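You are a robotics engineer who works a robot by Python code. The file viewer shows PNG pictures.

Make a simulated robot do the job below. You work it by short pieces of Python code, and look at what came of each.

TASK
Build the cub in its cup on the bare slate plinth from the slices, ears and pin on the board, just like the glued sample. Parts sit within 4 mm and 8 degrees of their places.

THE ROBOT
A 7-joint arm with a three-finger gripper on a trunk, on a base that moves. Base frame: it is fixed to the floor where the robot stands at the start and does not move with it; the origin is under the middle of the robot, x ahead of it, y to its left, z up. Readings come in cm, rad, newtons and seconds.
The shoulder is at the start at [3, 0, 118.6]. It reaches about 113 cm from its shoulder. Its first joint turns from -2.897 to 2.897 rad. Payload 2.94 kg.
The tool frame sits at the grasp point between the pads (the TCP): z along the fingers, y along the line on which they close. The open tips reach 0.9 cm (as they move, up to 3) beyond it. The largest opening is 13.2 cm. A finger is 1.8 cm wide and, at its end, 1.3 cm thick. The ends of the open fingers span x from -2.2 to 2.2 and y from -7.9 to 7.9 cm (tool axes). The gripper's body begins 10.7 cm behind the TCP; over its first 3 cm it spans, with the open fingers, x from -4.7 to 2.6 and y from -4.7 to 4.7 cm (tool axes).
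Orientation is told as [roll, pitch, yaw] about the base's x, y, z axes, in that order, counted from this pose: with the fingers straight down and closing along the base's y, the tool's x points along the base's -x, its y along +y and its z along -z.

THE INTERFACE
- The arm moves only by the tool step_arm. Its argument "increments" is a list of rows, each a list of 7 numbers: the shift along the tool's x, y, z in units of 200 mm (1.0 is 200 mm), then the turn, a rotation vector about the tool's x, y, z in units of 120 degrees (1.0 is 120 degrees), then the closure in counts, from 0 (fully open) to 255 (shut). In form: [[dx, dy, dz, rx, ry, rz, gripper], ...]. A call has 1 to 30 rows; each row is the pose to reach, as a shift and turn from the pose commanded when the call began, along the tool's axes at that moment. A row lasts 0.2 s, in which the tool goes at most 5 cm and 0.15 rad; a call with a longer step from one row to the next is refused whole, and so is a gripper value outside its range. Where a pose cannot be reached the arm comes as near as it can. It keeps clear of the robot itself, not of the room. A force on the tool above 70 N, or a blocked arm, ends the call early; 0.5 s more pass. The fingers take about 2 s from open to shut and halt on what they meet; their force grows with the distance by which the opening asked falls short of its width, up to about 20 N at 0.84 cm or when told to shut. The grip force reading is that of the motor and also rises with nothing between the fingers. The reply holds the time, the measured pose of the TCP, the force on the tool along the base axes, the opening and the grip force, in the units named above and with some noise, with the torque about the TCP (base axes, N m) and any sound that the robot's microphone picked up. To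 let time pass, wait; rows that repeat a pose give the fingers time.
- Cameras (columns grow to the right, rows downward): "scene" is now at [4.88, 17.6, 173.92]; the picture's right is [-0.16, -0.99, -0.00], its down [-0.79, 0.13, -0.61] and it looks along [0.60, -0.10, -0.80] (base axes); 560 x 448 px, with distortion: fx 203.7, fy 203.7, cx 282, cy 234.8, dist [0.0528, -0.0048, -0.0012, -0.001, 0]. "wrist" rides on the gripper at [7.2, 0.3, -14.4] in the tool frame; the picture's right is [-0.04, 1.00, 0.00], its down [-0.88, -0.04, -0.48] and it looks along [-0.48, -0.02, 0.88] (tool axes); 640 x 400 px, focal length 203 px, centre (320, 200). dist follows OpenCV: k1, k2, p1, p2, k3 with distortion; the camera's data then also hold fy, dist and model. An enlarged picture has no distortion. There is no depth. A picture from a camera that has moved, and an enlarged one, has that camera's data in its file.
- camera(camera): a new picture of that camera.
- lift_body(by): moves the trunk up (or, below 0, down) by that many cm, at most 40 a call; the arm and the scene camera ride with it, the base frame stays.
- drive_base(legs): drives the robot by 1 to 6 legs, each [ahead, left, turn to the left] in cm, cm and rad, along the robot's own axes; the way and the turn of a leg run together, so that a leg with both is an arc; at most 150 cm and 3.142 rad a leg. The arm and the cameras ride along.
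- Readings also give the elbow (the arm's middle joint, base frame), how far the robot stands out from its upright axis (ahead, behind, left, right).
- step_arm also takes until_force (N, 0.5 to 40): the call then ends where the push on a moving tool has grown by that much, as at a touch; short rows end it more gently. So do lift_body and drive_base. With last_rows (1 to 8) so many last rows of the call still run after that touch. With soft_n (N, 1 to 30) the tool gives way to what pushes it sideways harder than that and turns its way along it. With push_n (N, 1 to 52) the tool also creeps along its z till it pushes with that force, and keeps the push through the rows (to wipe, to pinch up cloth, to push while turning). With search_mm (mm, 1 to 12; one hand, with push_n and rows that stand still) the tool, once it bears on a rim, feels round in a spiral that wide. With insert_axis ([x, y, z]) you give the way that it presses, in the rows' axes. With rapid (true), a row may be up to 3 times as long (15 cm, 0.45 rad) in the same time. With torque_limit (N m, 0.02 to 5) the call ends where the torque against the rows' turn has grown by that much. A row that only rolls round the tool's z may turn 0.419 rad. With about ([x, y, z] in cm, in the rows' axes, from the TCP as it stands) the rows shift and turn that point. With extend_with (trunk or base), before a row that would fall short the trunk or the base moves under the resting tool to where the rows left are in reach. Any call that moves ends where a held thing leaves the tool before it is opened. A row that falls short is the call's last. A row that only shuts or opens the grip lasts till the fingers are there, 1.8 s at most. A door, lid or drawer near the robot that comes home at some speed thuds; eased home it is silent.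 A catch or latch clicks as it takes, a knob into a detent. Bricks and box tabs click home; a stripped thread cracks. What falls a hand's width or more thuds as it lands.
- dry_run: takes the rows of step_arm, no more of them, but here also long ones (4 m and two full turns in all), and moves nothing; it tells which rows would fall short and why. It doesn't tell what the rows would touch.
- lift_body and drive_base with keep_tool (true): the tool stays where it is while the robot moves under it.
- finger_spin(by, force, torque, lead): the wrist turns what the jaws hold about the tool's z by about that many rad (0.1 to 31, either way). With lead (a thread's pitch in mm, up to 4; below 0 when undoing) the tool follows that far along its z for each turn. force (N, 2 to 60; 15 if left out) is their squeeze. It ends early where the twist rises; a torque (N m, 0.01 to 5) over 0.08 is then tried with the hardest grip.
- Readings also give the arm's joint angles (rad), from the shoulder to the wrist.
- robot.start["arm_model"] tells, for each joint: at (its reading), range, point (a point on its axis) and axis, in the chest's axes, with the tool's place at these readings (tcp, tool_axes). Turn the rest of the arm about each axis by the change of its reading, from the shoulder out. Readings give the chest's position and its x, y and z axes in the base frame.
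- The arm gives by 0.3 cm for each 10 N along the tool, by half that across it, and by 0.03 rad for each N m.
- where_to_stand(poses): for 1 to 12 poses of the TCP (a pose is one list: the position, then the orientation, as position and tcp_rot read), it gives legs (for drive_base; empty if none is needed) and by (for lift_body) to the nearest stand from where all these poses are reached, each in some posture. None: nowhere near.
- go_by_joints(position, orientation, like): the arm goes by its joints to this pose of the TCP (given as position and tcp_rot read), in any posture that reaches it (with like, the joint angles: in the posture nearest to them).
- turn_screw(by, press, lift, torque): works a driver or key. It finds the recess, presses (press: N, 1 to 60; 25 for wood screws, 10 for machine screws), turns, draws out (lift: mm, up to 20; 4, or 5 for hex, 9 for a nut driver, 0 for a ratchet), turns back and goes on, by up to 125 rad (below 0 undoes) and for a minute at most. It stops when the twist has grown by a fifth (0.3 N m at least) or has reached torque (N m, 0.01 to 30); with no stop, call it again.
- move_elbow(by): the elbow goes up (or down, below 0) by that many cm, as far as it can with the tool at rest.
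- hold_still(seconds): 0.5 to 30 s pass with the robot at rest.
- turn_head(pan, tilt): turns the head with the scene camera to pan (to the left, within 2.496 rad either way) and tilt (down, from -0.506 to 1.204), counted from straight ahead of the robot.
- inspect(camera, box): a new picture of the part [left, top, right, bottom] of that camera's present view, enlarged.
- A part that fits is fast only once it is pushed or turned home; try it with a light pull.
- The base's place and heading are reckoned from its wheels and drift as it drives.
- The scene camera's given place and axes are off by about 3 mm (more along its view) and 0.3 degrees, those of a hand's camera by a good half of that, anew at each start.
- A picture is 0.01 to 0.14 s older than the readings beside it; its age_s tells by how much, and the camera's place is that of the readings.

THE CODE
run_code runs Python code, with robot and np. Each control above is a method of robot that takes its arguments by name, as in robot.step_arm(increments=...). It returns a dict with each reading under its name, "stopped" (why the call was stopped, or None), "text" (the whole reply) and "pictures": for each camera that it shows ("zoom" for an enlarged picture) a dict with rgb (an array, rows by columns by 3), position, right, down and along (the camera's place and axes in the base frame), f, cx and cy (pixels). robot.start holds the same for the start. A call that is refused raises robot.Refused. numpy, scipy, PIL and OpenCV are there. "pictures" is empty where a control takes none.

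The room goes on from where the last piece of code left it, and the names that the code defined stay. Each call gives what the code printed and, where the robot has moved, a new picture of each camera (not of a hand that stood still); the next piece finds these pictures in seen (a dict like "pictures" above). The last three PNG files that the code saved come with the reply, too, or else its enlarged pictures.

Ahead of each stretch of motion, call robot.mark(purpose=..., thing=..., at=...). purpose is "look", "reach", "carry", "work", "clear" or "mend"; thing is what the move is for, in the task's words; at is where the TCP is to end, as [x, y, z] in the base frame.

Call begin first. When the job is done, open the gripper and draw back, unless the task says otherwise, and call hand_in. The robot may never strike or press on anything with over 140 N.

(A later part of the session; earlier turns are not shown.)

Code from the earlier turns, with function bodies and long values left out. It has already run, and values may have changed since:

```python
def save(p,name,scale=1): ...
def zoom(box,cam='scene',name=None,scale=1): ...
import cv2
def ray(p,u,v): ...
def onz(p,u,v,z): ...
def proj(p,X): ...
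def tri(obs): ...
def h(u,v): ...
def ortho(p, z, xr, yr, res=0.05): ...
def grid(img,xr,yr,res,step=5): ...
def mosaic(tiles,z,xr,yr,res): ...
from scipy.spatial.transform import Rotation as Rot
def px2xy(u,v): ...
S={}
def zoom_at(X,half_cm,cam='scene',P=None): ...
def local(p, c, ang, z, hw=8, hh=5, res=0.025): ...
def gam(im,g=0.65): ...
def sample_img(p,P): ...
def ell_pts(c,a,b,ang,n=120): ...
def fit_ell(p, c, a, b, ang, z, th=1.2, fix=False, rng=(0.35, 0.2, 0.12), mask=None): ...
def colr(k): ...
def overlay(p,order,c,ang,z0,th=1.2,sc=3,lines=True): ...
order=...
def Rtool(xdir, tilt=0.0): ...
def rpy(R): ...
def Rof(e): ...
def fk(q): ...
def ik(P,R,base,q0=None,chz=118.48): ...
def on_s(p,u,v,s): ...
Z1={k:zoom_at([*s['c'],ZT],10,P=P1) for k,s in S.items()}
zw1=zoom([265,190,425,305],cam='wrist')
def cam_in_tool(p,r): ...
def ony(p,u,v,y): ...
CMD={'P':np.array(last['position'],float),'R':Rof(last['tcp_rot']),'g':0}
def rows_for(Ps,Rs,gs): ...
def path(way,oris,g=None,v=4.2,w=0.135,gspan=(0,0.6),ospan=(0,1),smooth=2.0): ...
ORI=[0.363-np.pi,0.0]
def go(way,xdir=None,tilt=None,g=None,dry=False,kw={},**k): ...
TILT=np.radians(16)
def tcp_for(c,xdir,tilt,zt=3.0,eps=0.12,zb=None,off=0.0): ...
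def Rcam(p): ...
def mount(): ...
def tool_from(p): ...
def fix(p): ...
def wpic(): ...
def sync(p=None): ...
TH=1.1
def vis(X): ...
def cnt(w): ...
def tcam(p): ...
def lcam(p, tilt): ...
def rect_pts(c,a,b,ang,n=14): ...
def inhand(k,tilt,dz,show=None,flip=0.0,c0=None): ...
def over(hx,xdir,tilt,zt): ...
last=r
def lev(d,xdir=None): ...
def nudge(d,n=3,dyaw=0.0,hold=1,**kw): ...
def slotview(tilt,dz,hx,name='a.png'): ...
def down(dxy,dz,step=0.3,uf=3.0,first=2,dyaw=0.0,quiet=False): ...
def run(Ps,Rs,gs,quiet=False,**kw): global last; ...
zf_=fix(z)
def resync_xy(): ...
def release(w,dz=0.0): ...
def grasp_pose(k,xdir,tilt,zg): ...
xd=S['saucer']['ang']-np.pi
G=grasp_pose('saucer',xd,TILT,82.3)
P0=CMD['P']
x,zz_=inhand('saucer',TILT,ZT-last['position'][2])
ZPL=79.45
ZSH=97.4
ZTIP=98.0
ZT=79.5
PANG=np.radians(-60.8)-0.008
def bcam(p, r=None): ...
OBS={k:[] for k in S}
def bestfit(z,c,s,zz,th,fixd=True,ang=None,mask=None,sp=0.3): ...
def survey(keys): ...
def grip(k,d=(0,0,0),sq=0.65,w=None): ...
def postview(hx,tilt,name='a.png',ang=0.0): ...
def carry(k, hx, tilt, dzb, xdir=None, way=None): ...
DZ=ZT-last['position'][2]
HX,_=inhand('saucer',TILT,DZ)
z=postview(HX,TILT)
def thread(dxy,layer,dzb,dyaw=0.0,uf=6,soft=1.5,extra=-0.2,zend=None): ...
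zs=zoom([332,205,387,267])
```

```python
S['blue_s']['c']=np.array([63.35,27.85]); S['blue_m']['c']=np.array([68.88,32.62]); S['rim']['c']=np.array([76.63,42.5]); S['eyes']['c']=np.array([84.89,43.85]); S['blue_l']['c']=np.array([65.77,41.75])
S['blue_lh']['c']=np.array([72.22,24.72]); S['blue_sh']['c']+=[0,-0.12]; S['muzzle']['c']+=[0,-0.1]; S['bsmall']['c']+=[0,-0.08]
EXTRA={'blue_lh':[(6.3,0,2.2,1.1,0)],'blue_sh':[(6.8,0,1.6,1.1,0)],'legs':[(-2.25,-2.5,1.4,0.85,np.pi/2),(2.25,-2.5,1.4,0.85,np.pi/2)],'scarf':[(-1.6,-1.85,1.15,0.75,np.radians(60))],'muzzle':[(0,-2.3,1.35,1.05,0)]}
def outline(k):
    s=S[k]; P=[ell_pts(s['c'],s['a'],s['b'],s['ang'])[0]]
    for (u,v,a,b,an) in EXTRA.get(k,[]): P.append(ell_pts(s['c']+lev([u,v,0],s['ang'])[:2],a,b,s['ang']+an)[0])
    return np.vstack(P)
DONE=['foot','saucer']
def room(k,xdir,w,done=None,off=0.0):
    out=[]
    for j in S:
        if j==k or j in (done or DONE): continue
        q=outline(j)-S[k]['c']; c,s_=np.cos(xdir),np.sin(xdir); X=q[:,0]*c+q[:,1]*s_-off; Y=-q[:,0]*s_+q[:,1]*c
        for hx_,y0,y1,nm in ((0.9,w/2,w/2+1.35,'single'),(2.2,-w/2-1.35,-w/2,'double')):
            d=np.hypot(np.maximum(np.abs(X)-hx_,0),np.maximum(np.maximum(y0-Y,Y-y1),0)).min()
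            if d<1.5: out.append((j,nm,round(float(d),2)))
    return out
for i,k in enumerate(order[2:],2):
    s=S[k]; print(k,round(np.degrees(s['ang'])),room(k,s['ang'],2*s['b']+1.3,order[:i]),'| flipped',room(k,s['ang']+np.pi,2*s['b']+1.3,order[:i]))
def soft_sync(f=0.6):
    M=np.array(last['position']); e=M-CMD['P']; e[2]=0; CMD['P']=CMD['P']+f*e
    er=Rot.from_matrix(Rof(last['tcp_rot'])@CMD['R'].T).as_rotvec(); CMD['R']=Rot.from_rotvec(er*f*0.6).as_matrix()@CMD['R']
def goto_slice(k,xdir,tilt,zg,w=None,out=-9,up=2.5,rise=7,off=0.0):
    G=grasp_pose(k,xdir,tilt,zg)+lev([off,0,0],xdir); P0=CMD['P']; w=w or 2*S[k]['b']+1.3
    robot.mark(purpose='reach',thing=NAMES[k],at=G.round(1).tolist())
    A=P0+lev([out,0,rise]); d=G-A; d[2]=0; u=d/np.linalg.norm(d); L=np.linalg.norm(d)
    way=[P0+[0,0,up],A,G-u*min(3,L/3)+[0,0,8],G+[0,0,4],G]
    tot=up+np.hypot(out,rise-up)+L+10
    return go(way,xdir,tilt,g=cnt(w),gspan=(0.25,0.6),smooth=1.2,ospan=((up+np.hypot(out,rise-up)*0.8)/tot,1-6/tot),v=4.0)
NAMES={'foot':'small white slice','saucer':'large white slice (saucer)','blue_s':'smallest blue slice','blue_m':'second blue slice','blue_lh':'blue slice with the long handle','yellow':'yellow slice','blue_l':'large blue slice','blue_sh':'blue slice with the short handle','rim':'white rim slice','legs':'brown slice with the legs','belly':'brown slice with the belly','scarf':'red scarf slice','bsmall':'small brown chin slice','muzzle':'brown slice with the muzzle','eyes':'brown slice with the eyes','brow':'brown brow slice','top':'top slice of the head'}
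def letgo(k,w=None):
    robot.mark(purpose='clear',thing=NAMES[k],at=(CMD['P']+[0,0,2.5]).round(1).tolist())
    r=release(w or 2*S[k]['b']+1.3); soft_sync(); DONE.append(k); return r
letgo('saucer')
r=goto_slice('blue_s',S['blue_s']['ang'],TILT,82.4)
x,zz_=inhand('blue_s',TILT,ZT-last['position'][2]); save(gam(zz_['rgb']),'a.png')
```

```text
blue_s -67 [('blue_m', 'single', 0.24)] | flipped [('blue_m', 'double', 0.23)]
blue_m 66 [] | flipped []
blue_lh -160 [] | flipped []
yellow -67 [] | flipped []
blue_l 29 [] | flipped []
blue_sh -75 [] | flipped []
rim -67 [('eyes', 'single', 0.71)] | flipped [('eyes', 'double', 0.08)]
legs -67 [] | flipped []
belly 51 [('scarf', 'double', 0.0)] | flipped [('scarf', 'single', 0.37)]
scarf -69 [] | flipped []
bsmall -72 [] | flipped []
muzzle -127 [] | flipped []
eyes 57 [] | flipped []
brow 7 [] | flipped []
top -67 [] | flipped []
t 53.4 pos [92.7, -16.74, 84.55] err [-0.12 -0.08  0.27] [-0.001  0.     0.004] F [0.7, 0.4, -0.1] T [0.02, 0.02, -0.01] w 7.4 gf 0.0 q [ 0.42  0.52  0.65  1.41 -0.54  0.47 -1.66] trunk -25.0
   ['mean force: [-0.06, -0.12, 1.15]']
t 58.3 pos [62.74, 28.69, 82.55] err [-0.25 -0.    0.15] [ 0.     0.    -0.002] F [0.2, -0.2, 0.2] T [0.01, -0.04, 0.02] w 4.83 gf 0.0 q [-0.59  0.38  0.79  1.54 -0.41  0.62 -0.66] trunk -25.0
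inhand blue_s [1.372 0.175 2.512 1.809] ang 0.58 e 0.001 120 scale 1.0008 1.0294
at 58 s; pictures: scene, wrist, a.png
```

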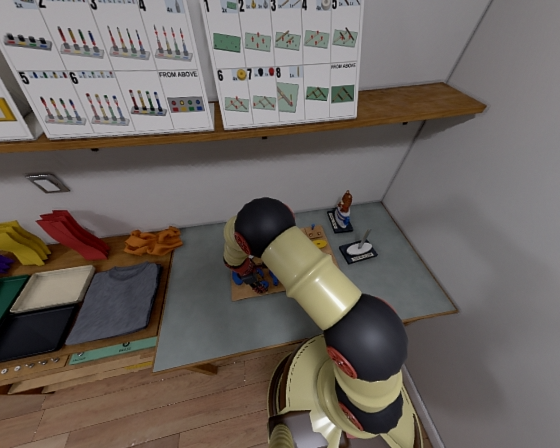

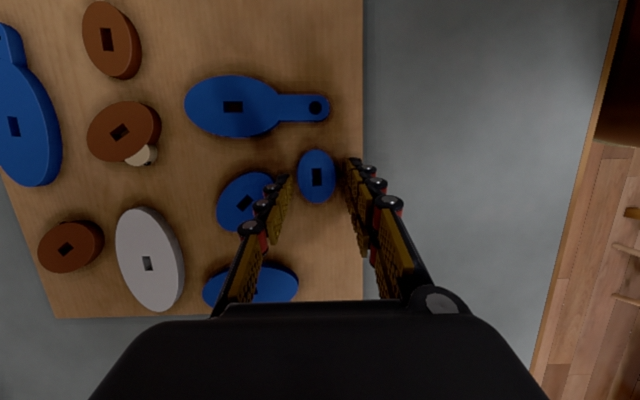

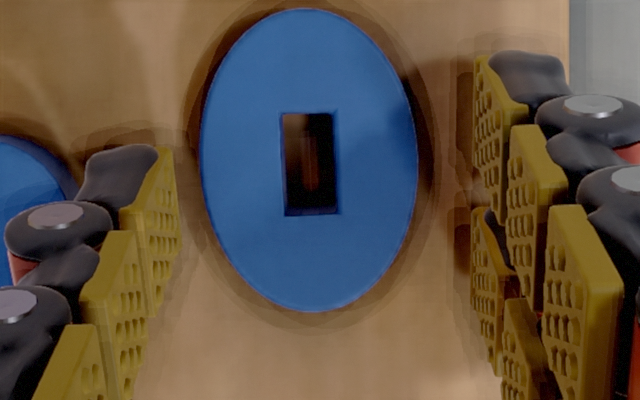

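```python
S['blue_s']['b']=1.8; POST=np.array([93.08,-17.5])
def pick_and_hover(k,x,zg,tilt,xwant=None,sq=0.65,xdir=None,flip=0.0,w=None):
    global HX,DZ
    xwant=(0.85 if tilt else 0.0) if xwant is None else xwant
    d=[x[0]-xwant,x[1]+0.07,zg-last['position'][2]]
    d=[v if abs(v)>t else 0.0 for v,t in zip(d,(0.1,0.12,0.06))]
    r=grip(k,d,sq=sq,w=w); DZ=ZT-last['position'][2]
    HX,_=inhand(k,tilt,DZ,flip=flip)
    robot.mark(purpose='carry',thing=NAMES[k],at=[round(POST[0],1),round(POST[1],1),round(ZPL+order.index(k)*TH-DZ+TH,1)])
    r=carry(k,HX,tilt,-DZ+TH,xdir=xdir)
    HX,_=inhand(k,tilt,DZ,flip=flip); return postview(HX,tilt)
z=pick_and_hover('blue_s',x,82.38,TILT)
```

```text
t 59.9 pos [63.29, 28.55, 82.4] err [-0.13  0.24  0.17] [-0.002  0.001 -0.001] F [-0.5, -0.1, 0.1] T [-0.01, 0.01, 0.02] w 3.57 gf 12.4 q [-0.58  0.38  0.78  1.54 -0.42  0.62 -0.66] trunk -25.0
   ['mean force: [-0.01, 0.11, 0.07]']
inhand blue_s [ 0.907 -0.081  2.512  1.812] ang 0.43 e 0.006 120 scale 1.0007 1.0064
t 64.7 pos [92.64, -16.52, 102.64] err [-0.08  0.14 -0.16] [0.001 0.001 0.005] F [0.1, -0.2, -0.8] T [-0.02, 0.01, 0.03] w 3.57 gf 11.6 q [ 0.42  0.29  0.49  1.5  -0.36  0.74 -1.87] trunk -25.0
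inhand blue_s [ 0.899 -0.074  2.5    1.794] ang 0.53 e 0.001 120 scale 0.9962 0.9966
at 65 s; pictures: scene, wrist, a.png
```

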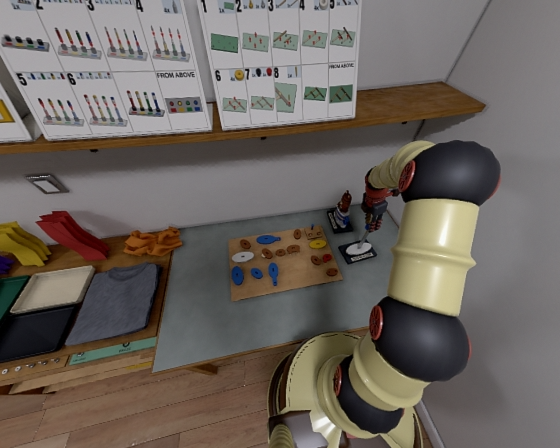

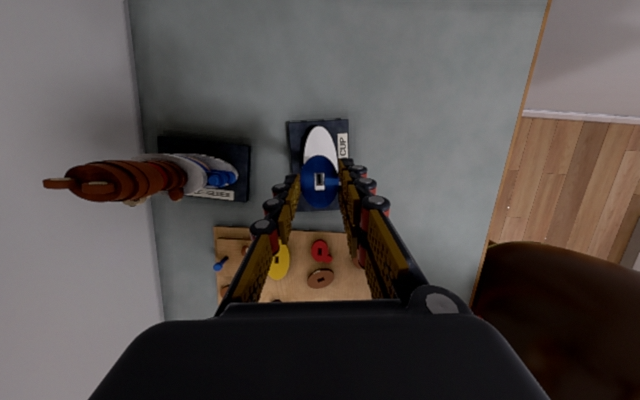

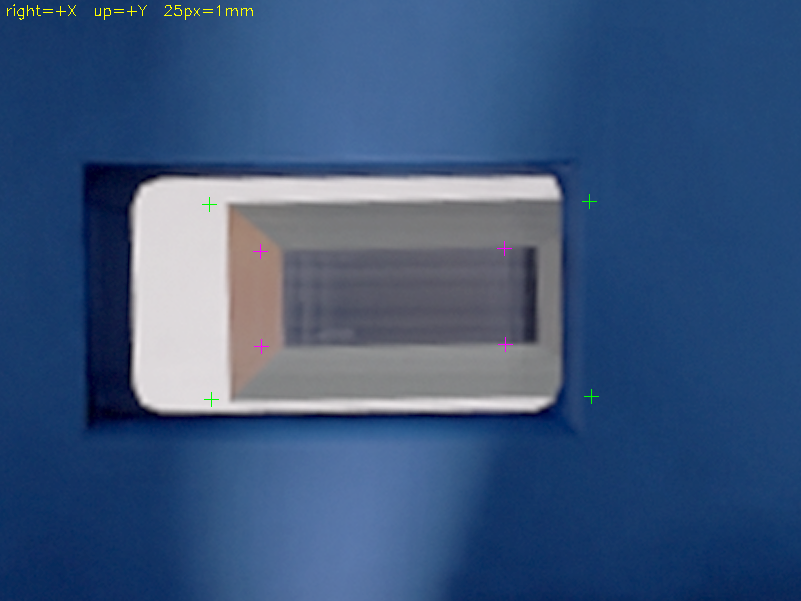

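```python
def landed(k):
    u=last['position'][2]+DZ-TH-(ZPL+order.index(k)*TH); ok=abs(u)<0.35 and abs(last['gripper_width']-W_HELD)<0.25
    if not ok: print('NOT LANDED',u)
    return ok
W_HELD=last['gripper_width']
r=thread([0.11,0.0],2,-DZ+TH)
if landed('blue_s'):
    letgo('blue_s')
    r=goto_slice('blue_m',S['blue_m']['ang']-np.pi,TILT,82.3)
    x,zz_=inhand('blue_m',TILT,ZT-last['position'][2]); save(gam(zz_['rgb']),'a.png')
    zs=zoom([335,222,385,267]); save(gam(zs['rgb']),'b.png')
```

```text
STOPPED: stopped in row 24: the force on the tool changed by as much as was asked; the commanded pose now lies on the row's line, as far along as the tool got
t 73.1 pos [92.66, -16.57, 85.77] err [-0.11  0.19  0.  ] [0.001 0.001 0.005] F [0.3, 0.1, 0.6] T [-0.03, -0.02, 0.02] w 3.57 gf 11.4 q [ 0.42  0.5   0.63  1.43 -0.52  0.49 -1.67] trunk -25.0
   underside at 81.77 layer at 81.65 post by reading [ 93.02 -17.4 ] by cmd [ 93.14 -17.59]
t 74.5 pos [92.75, -16.67, 85.82] err [-0.02  0.09  0.05] [0.001 0.004 0.004] F [0.2, -0.1, -0.4] T [-0.02, 0.0, 0.01] w 4.86 gf 0.1 q [ 0.42  0.5   0.63  1.42 -0.52  0.49 -1.68] trunk -25.0
   ['mean force: [0.15, 0.24, 0.23]']
t 78.6 pos [69.11, 33.67, 82.24] err [-0.14  0.21 -0.06] [-0.006 -0.002 -0.002] F [0.4, 0.4, 1.7] T [0.07, 0.05, -0.03] w 5.69 gf 0.2 q [-0.48  0.63  0.62  1.27 -0.11  0.88 -0.22] trunk -25.0
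inhand blue_m [1.267 0.403 3.513 2.21 ] ang -0.41 e 0.001 120 scale 1.0041 1.0074
at 79 s; pictures: scene, wrist, a.png, b.png
```

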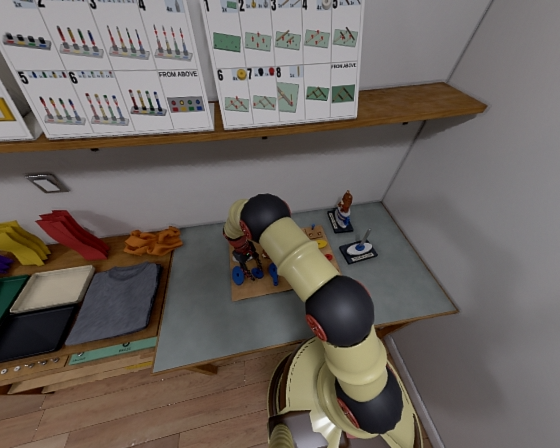

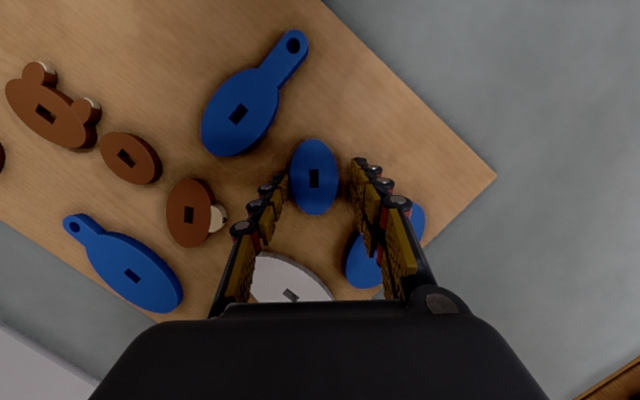

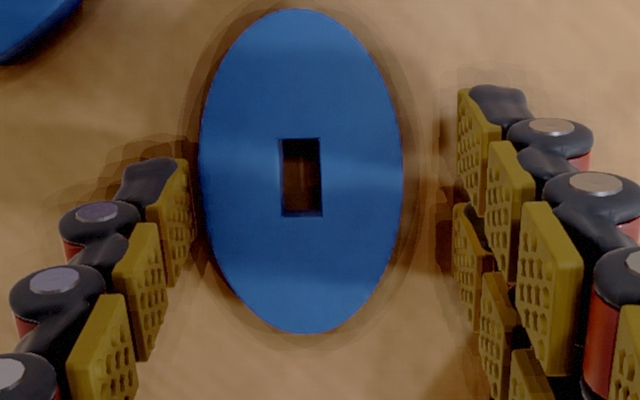

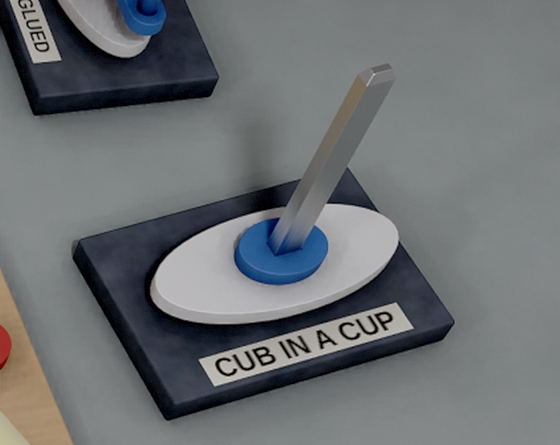

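```python
survey(['blue_lh','blue_sh','muzzle','bsmall','legs'])
POST=np.array([93.1,-17.55])
z=pick_and_hover('blue_m',x,82.4,TILT); W_HELD=last['gripper_width']
```

```text
blue_lh [72.32 24.42] d [ 0.1 -0.3] dang 0.4 0.016 120
  blue_sh [90.43 32.89] d [ 0.04 -0.37] dang 0.1 0.011 120
  muzzle [81.36 30.04] d [ 0.04 -0.34] dang -0.9 0.009 120
  bsmall [83.41 23.09] d [ 0.05 -0.3 ] dang -0.6 0.009 120
  legs [87.48 16.8 ] d [-0.03 -0.27] dang 0.2 0.013 120
t 79.9 pos [69.37, 33.18, 82.22] err [-0.15  0.3  -0.24] [-0.003 -0.001 -0.002] F [-0.2, -0.6, 1.6] T [0.0, 0.03, 0.02] w 4.32 gf 12.3 q [-0.47  0.62  0.62  1.28 -0.12  0.87 -0.23] trunk -25.0
   ['mean force: [-0.68, 0.24, 1.66]']
inhand blue_m [ 0.909 -0.074  3.495  2.203] ang -0.37 e 0.009 120 scale 0.999 1.0043
t 84.2 pos [92.51, -16.73, 102.59] err [-0.21 -0.01 -0.03] [-0.002 -0.002 -0.005] F [-0.7, 0.1, 0.3] T [0.03, -0.01, 0.01] w 4.32 gf 12.4 q [ 0.42  0.28  0.51  1.5  -0.36  0.72 -1.87] trunk -25.0
inhand blue_m [ 1.001 -0.077  3.458  2.179] ang -1.48 e 0.008 120 scale 0.9884 0.9936
at 84 s; pictures: scene, wrist, a.png
```

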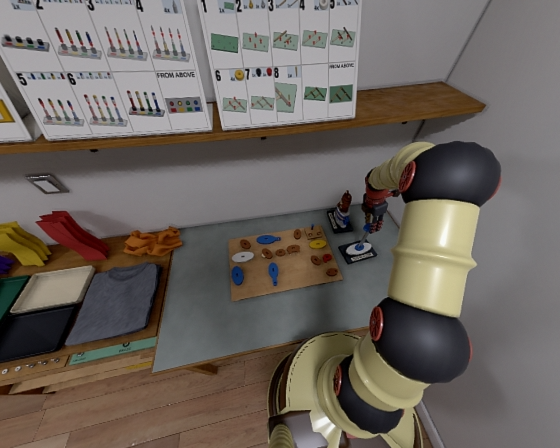

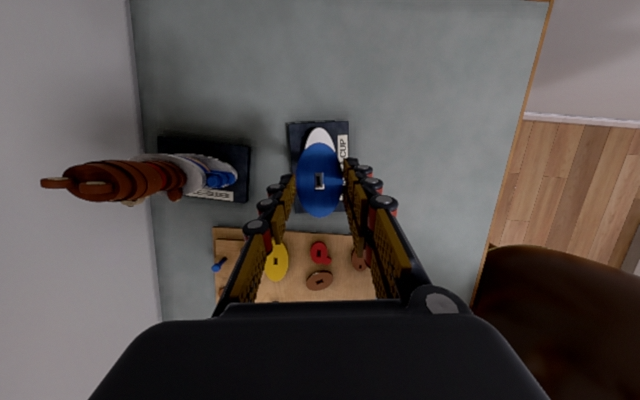

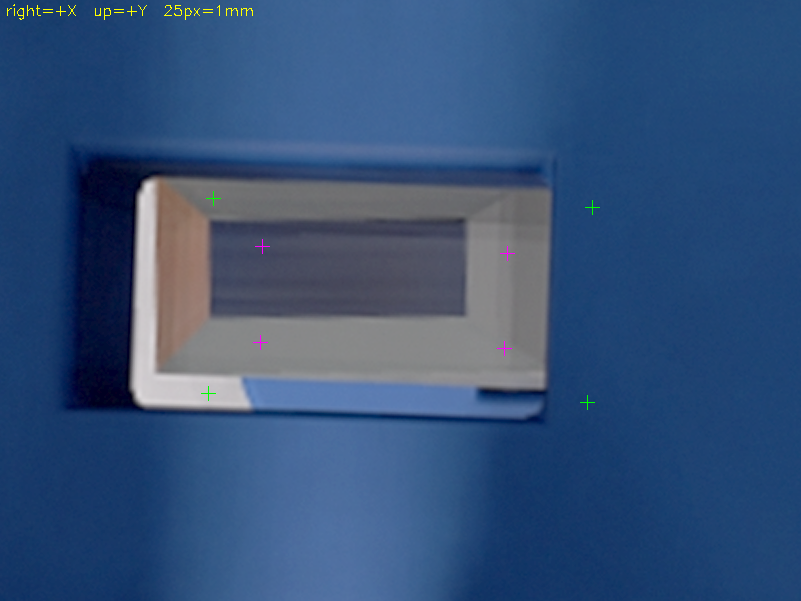

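```python
for k in ('blue_lh','blue_sh','muzzle','bsmall','legs'): S[k]['c']=0.25*S[k]['c']+0.75*OBS[k][-1][:2]
for k in ('rim','eyes','blue_l'): S[k]['c']=OBS[k][-1][:2]+[0.03,-0.1]
r=thread([-0.15,0.09],3,-DZ+TH,dyaw=0.026,extra=-0.1)
if landed('blue_m'):
    letgo('blue_m')
    r=goto_slice('blue_lh',S['blue_lh']['ang'],TILT,82.4,w=6.8)
    x,zz_=inhand('blue_lh',TILT,ZT-last['position'][2]); save(gam(zz_['rgb']),'a.png')
    zs=zoom([335,222,385,267]); save(gam(zs['rgb']),'b.png')
```

```text
STOPPED: stopped in row 23: the force on the tool changed by as much as was asked; the commanded pose now lies on the row's line, as far along as the tool got
t 92.1 pos [92.62, -16.55, 86.74] err [-0.11 -0.    0.  ] [-0.001  0.    -0.001] F [-1.0, 0.0, 0.1] T [-0.02, 0.01, 0.0] w 4.32 gf 12.7 q [ 0.42  0.48  0.63  1.44 -0.51  0.49 -1.72] trunk -25.0
   underside at 82.92 layer at 82.75 post by reading [ 93.06 -17.45] by cmd [ 93.17 -17.45]
t 93.0 pos [92.69, -16.64, 86.71] err [-0.04 -0.09 -0.03] [-0.002 -0.    -0.   ] F [0.3, -0.1, 0.4] T [0.0, 0.01, 0.0] w 5.67 gf 0.1 q [ 0.42  0.48  0.63  1.44 -0.51  0.49 -1.72] trunk -25.0
   ['mean force: [-0.27, 0.36, -0.03]']
t 97.9 pos [73.29, 24.86, 82.28] err [ 0.13  0.05 -0.12] [-0.001  0.001  0.002] F [0.2, -0.2, 0.2] T [-0.04, 0.03, -0.01] w 6.64 gf 0.1 q [-0.23  0.57  0.66  1.34  0.09  0.84  0.18] trunk -25.0
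inhand blue_lh [ 0.993 -0.04   4.306  2.516] ang -0.07 e 0.007 120 scale 1.003 0.9998
at 98 s; pictures: scene, wrist, a.png, b.png
```

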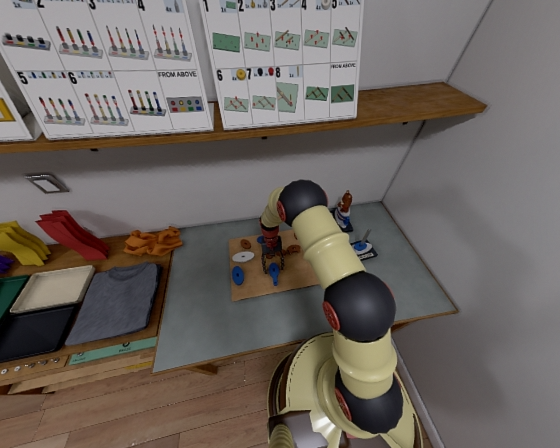

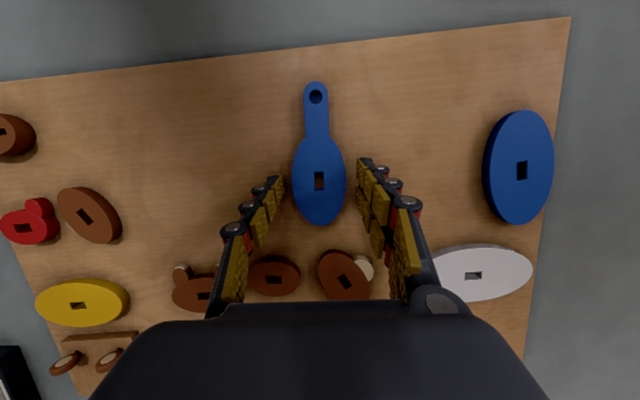

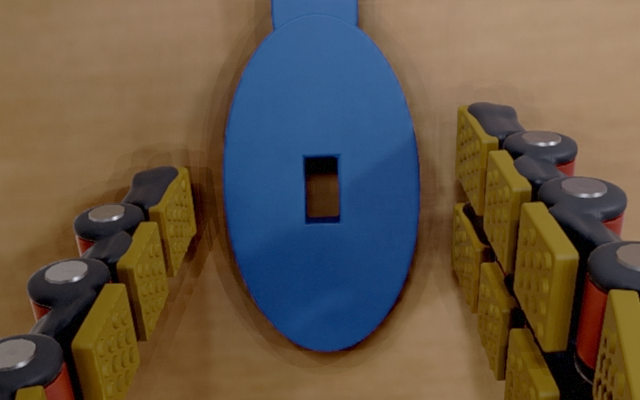

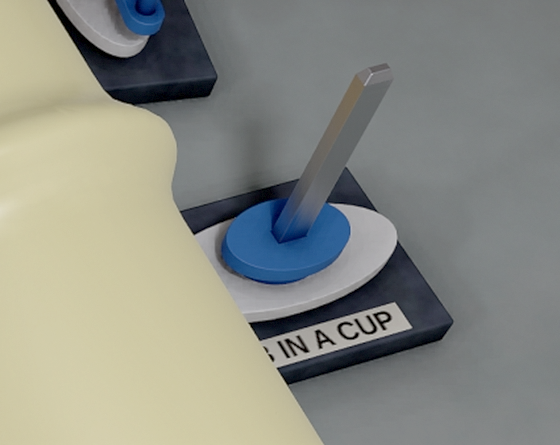

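```python
survey(['yellow','blue_l','rim','belly','scarf','bsmall','muzzle'])
z=pick_and_hover('blue_lh',x,82.34,TILT,sq=0.85); W_HELD=last['gripper_width']
zs=zoom([345,205,395,250]); save(gam(zs['rgb']),'b.png')
```

```text
yellow [93.04  3.91] d [ 0.01 -0.13] dang 0.4 0.01 120
  blue_l [65.87 41.57] d [ 0.06 -0.01] dang -0.1 0.02 120
  rim [76.66 42.27] d [-0.01 -0.01] dang -0.3 0.018 119
  belly [82.55  3.96] d [ 0.07 -0.18] dang -0.1 0.01 120
  scarf [85.67 -1.87] d [ 0.09 -0.11] dang -0.4 0.018 120
  bsmall [83.45 23.19] d [0.05 0.02] dang 1.2 0.012 120
  muzzle [81.37 30.16] d [0.03 0.03] dang -1.0 0.015 120
t 99.5 pos [73.02, 24.78, 82.26] err [-0.    0.02 -0.2 ] [-0.004 -0.002  0.004] F [-0.3, 1.1, 0.4] T [0.02, 0.03, -0.01] w 4.95 gf 15.7 q [-0.23  0.57  0.66  1.34  0.09  0.84  0.18] trunk -25.0
   ['mean force: [-0.05, -0.07, 0.1]']
inhand blue_lh [ 0.969 -0.061  4.287  2.506] ang -0.34 e 0.009 120 scale 0.9985 0.996
t 104.3 pos [92.39, -16.51, 102.75] err [-0.29  0.16  0.09] [-0.003 -0.003 -0.   ] F [0.6, 0.0, -0.9] T [0.02, -0.01, -0.01] w 4.95 gf 15.7 q [ 0.42  0.27  0.52  1.5  -0.36  0.73 -1.87] trunk -25.0
inhand blue_lh [ 0.958 -0.068  4.298  2.472] ang -2.1 e 0.009 120 scale 1.001 0.9824
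at 104 s; pictures: scene, wrist, a.png, b.png
```

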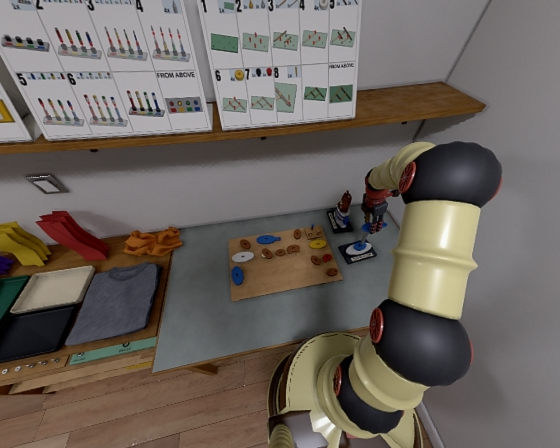

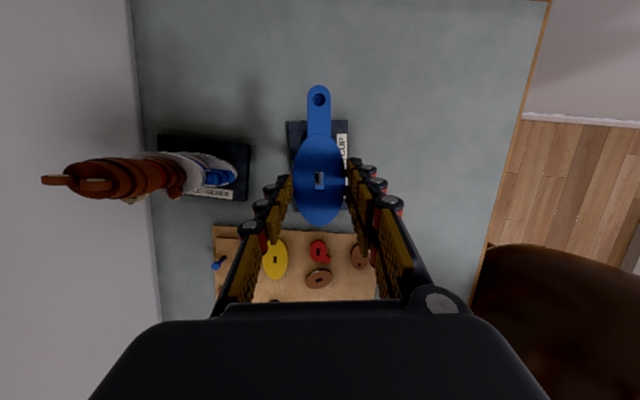

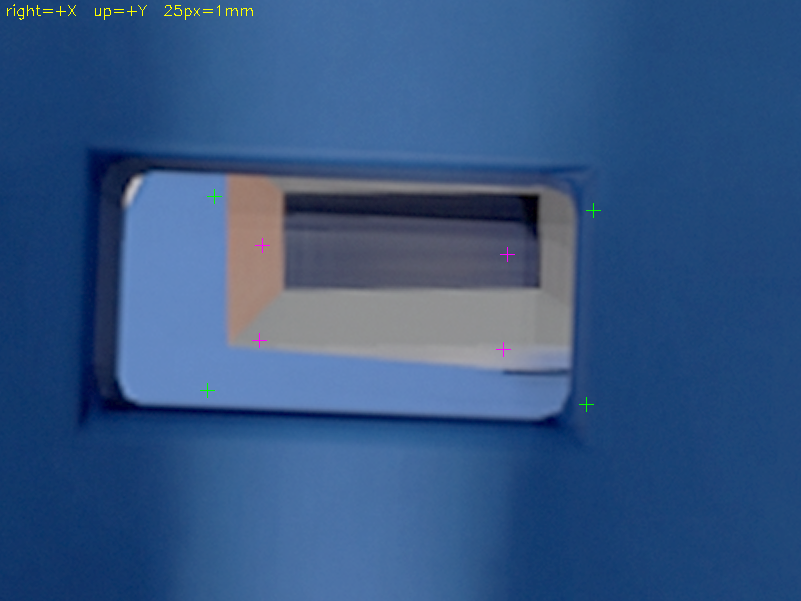

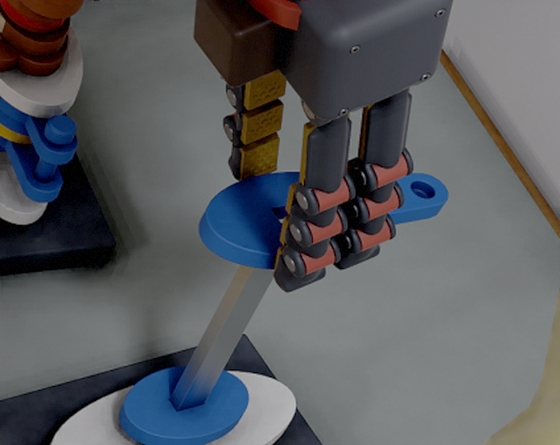

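```python
zy=bcam(zoom([205,215,335,300],'wrist')); save(gam(zy['rgb']),'b.png',2)
r=thread([0.115,0.19],4,-DZ+TH,dyaw=0.036,extra=-0.1); print(landed('blue_lh'))
zy2=bcam(zoom([135,255,285,345],'wrist')); save(gam(zy2['rgb']),'c.png',2)
s=S['yellow']; s['c']=np.array([93.04,3.93])
im=local(fix(zw1),s['c'],s['ang'],78.4,hw=8,hh=9,res=0.025); im2=local(Z1['yellow'],s['c']+[0.47,-0.1],s['ang'],78.6,hw=8,hh=9,res=0.025)
save(gam(np.hstack([im,im2])),'a.png')
```

```text
STOPPED: stopped in row 7: the force on the tool changed by as much as was asked; the commanded pose now lies on the row's line, as far along as the tool got
t 106.5 pos [92.73, -16.43, 100.26] err [-0.17  0.25  0.  ] [-0.002  0.006 -0.001] F [-2.2, -1.0, -2.3] T [-0.01, 0.06, -0.02] w 4.95 gf 15.7 q [ 0.42  0.3   0.54  1.5  -0.37  0.68 -1.9 ] trunk -25.0
   underside at 96.4 layer at 83.85 post by reading [ 93.17 -17.28] by cmd [ 93.34 -17.54]
NOT LANDED 12.549999999999997
False
at 107 s; pictures: scene, wrist, b.png, c.png, a.png
```

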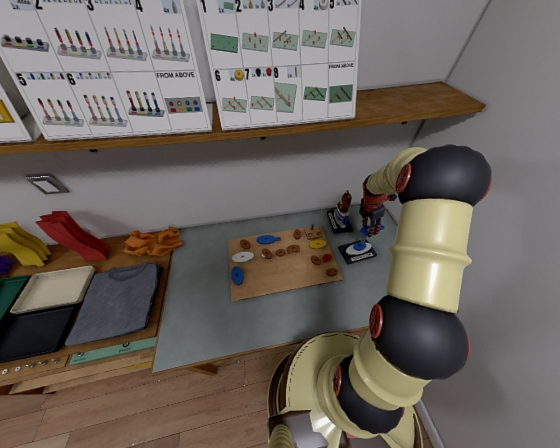

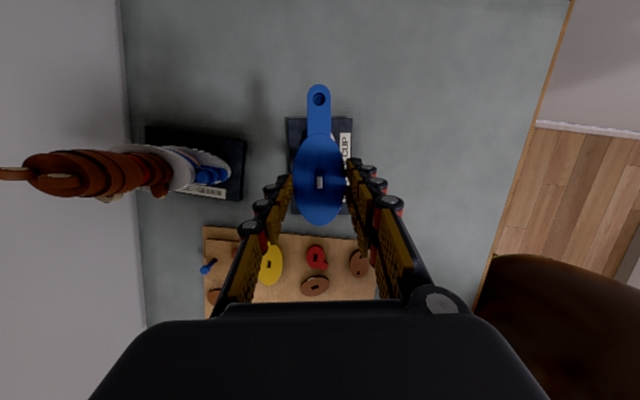

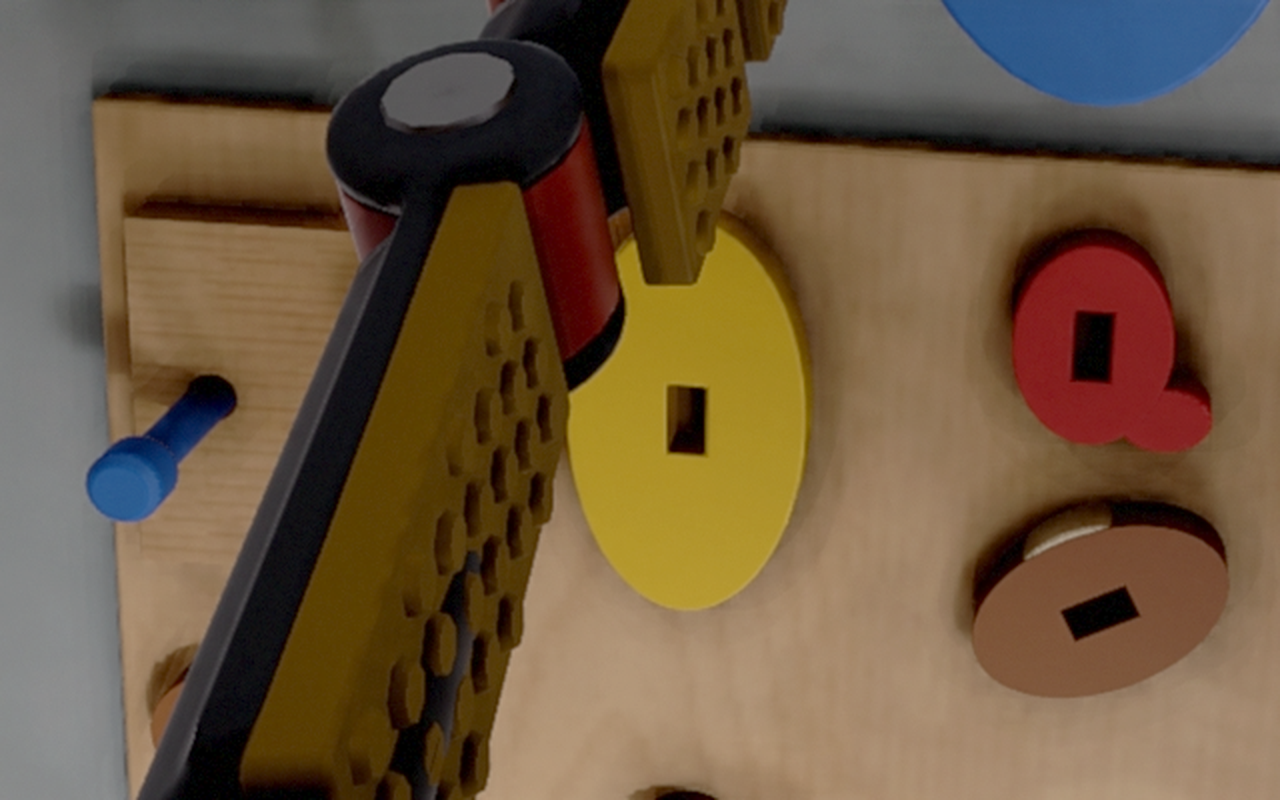

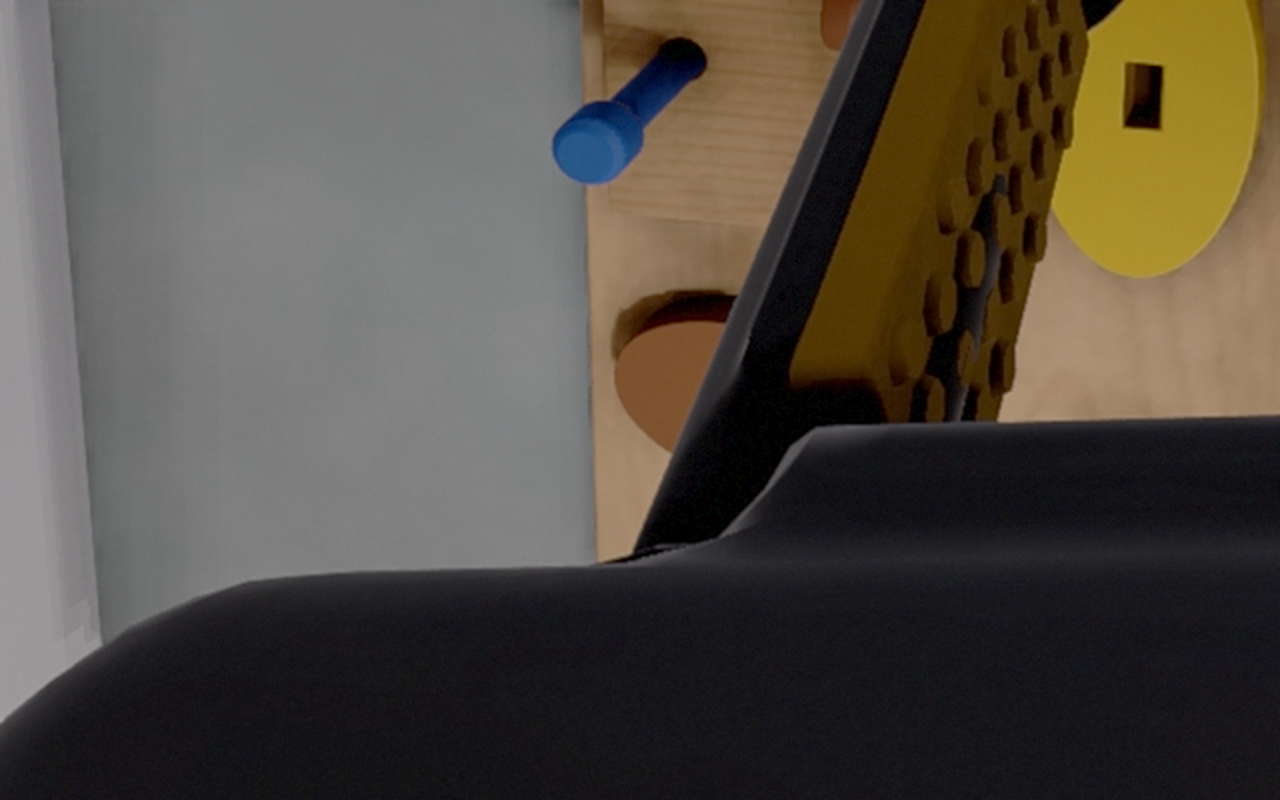

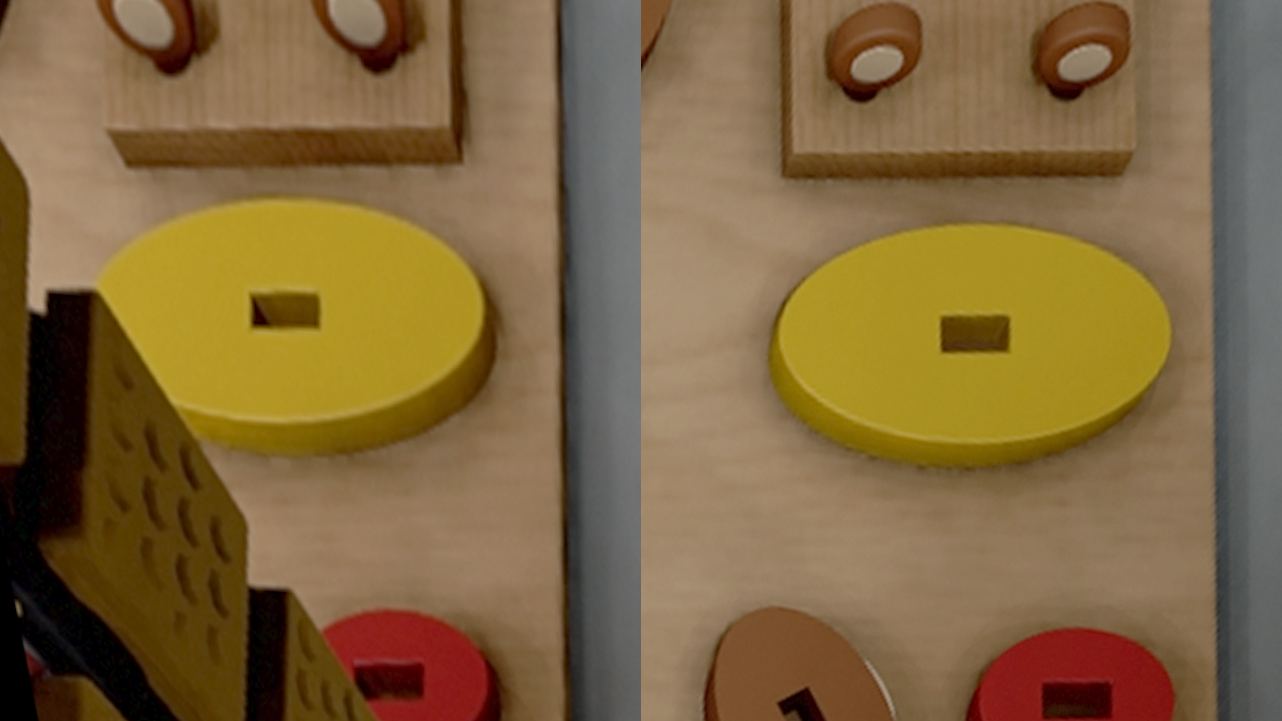

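```python
x2,_=inhand('blue_lh',TILT,DZ); z=slotview(TILT,DZ,HX); save(gam(z['rgb']),'a.png')
def slide(dbase,layer,dzb,extra=-0.1,uf=6,soft=1.5):
    P0=CMD['P'].copy(); zend=ZPL+layer*TH+dzb+extra
    n=int(np.ceil((P0[2]-0.3-zend-0.6)/1.0)); zs_=[P0[2]-0.3]
    if n>0: zs_+=list(np.linspace(zs_[-1],zend+0.6,n+1)[1:])
    zs_+=list(np.linspace(zs_[-1],zend,4)[1:])
    Ps=[np.array([P0[0]+dbase[0],P0[1]+dbase[1],zz]) for zz in zs_]
    r=run(Ps,[CMD['R']]*len(Ps),[CMD['g']]*len(Ps),until_force=uf,soft_n=soft)
    print('   underside at',round(r['position'][2]-dzb,2),'layer at',round(ZPL+layer*TH,2),'post by reading',(np.array(r['position'])+lev([HX[0],HX[1],0]))[:2].round(2)); return r
r=slide([-0.13,-0.08],4,-DZ+TH); print(landed('blue_lh'))
```

```text
inhand blue_lh [ 0.979 -0.067  4.289  2.474] ang -2.03 e 0.008 120 scale 0.9989 0.9833
STOPPED: stopped in row 16: the force on the tool changed by as much as was asked; the commanded pose now lies on the row's line, as far along as the tool got
t 112.5 pos [92.61, -16.45, 88.18] err [-0.16  0.31  0.  ] [-0.003  0.008 -0.001] F [-1.3, -0.3, -1.8] T [-0.04, -0.02, 0.01] w 4.95 gf 15.8 q [ 0.42  0.45  0.63  1.44 -0.49  0.51 -1.75] trunk -25.0
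   underside at 84.32 layer at 83.85 post by reading [ 93.05 -17.3 ]
NOT LANDED 0.46999999999999886
False
at 112 s; pictures: scene, wrist, a.png
```

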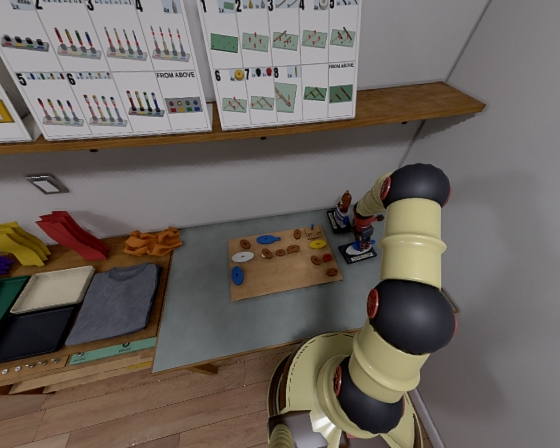

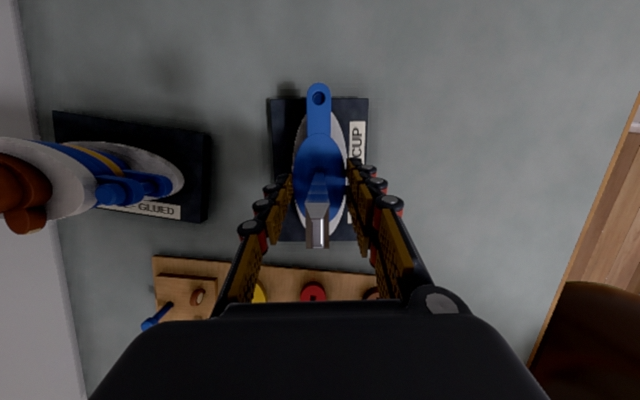

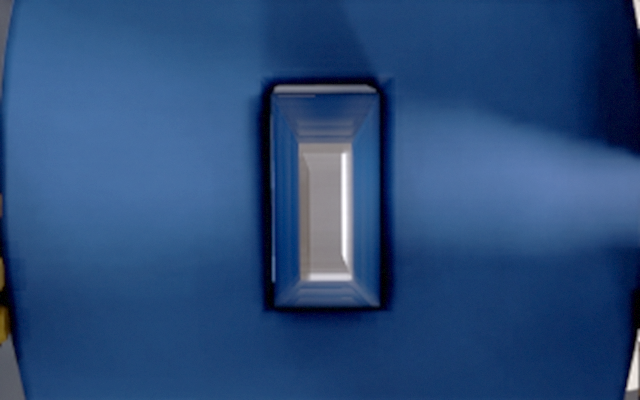

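```python
letgo('blue_lh')
s=S['yellow']; s['c']=s['c']-lev([0,0.25,0],s['ang'])[:2]
r=goto_slice('yellow',s['ang'],0.0,83.6,w=6.4,out=-8,rise=4)
s['c']=np.array([93.04,3.93])
x,zz_=inhand('yellow',0.0,ZT-last['position'][2]); save(gam(zz_['rgb']),'a.png',2)
zs=zoom([335,222,385,267]); save(gam(zs['rgb']),'b.png')
```

```text
t 113.4 pos [92.66, -16.47, 88.21] err [-0.11  0.29  0.03] [-0.002  0.009 -0.001] F [-0.2, 0.3, -0.2] T [-0.05, -0.02, 0.0] w 6.28 gf 0.1 q [ 0.42  0.46  0.63  1.44 -0.48  0.52 -1.76] trunk -25.0
   ['mean force: [-0.2, -0.3, -0.07]']
t 116.5 pos [92.79, 3.75, 83.36] err [-0.02 -0.08 -0.24] [-0.007  0.005  0.002] F [-0.2, -0.6, 0.0] T [0.04, -0.03, 0.0] w 6.36 gf 0.1 q [ 0.2   0.63  0.56  1.31 -0.01  0.64 -1.79] trunk -25.0
inhand yellow [-0.176  0.146  4.768  2.689] ang 0.64 e 0.008 120 scale 0.9911 1.0107
at 116 s; pictures: scene, wrist, a.png, b.png
```

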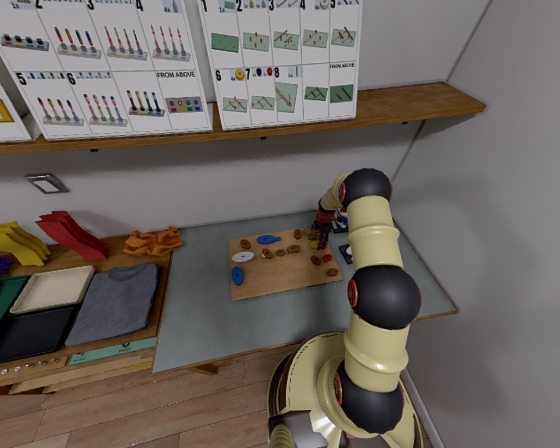

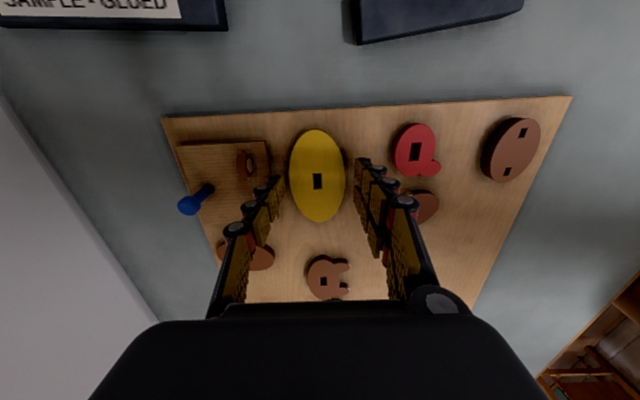

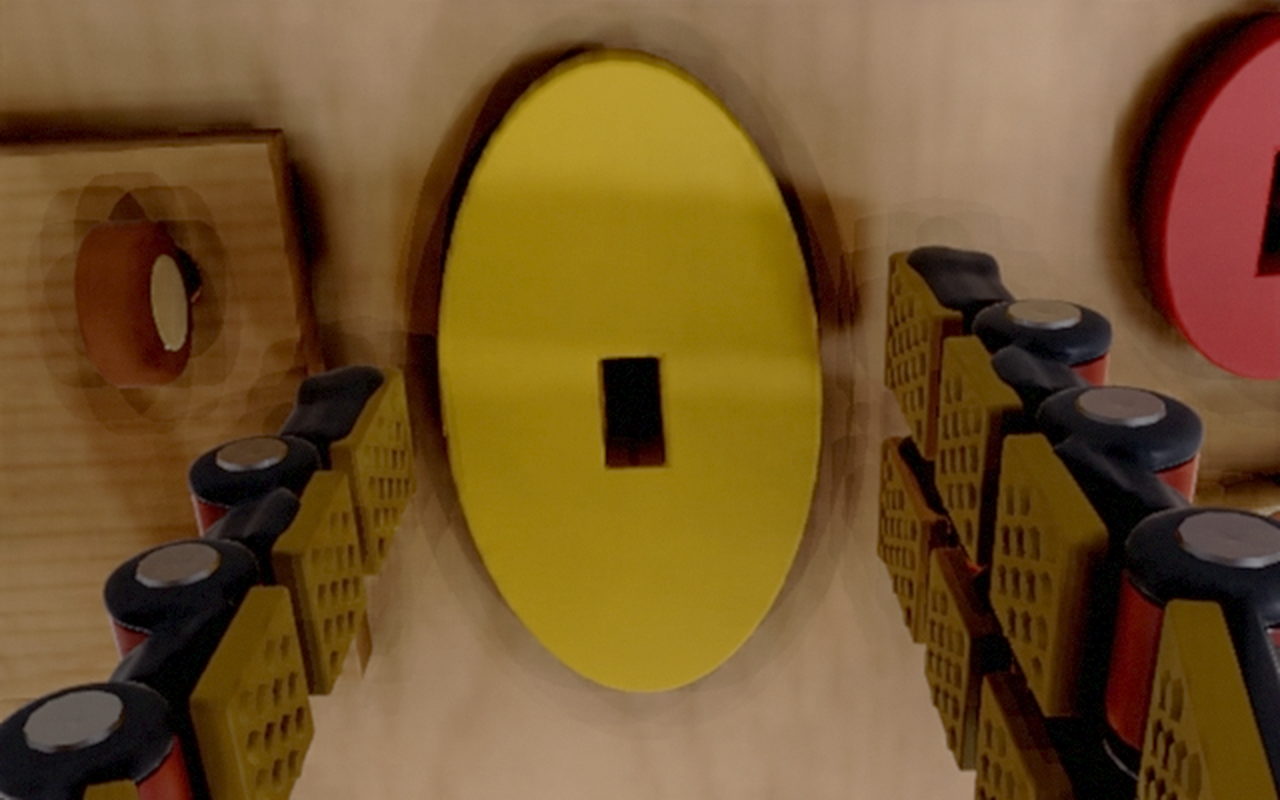

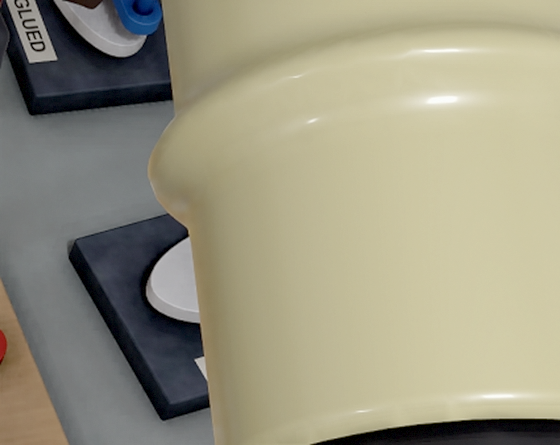

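```python
print('block edge',[onz(zz_,*h(*q),79.6-83.36).round(2) for q in [(268,141),(298,370),(360,675)]])
survey(['scarf','top','legs'])
ZE1=bcam(zoom([165,130,280,225],'wrist')); save(gam(ZE1['rgb']),'b.png',2)
r=down([-0.1,0.0],81.97-last['position'][2],step=0.45,uf=4)
x,_=inhand('yellow',0.0,ZT-last['position'][2])
z=pick_and_hover('yellow',x,81.97,0.0); W_HELD=last['gripper_width']
```

```text
block edge [array([ 3.82,  4.6 , -3.76]), array([ 0.7 ,  4.73, -3.76]), array([-4.39,  4.59, -3.76])]
  scarf [85.6  -1.75] d [0.02 0.  ] dang 0.6 0.018 120
  top [77.38 -4.79] d [ 0.19 -0.01] dang 2.6 0.011 120
  legs [87.44 16.76] d [-0.05 -0.1 ] dang 0.7 0.018 120
t 117.7 pos [92.83, 4.09, 82.17] err [ 0.06  0.16 -0.04] [-0.007  0.005  0.002] F [0.3, -0.1, -0.3] T [0.01, -0.01, 0.01] w 6.36 gf 0.0 q [ 0.19  0.65  0.56  1.3  -0.01  0.62 -1.78] trunk -25.0
inhand yellow [-0.018  0.18   4.829  2.717] ang 0.65 e 0.009 120 scale 1.0039 1.0212
t 119.2 pos [92.89, 4.0, 81.91] err [-0.11 -0.02 -0.1 ] [-0.007 -0.005  0.001] F [0.2, -0.3, 0.2] T [-0.04, 0.0, 0.01] w 5.35 gf 12.1 q [ 0.19  0.65  0.56  1.3  -0.01  0.62 -1.78] trunk -25.0
   ['mean force: [-0.19, 0.28, 0.03]']
inhand yellow [-0.012 -0.067  4.807  2.7  ] ang 0.61 e 0.009 120 scale 0.9993 1.015
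t 122.7 pos [93.17, -17.41, 102.28] err [ 0.    0.12 -0.03] [-0.006 -0.002 -0.006] F [0.2, 0.6, 0.1] T [-0.02, 0.01, -0.05] w 5.35 gf 11.7 q [ 0.53  0.4   0.44  1.37 -0.    0.92 -2.22] trunk -25.0
inhand yellow [-0.019 -0.071  4.807  2.686] ang 0.66 e 0.01 120 scale 0.9993 1.0096
at 123 s; pictures: scene, wrist, b.png, a.png
```

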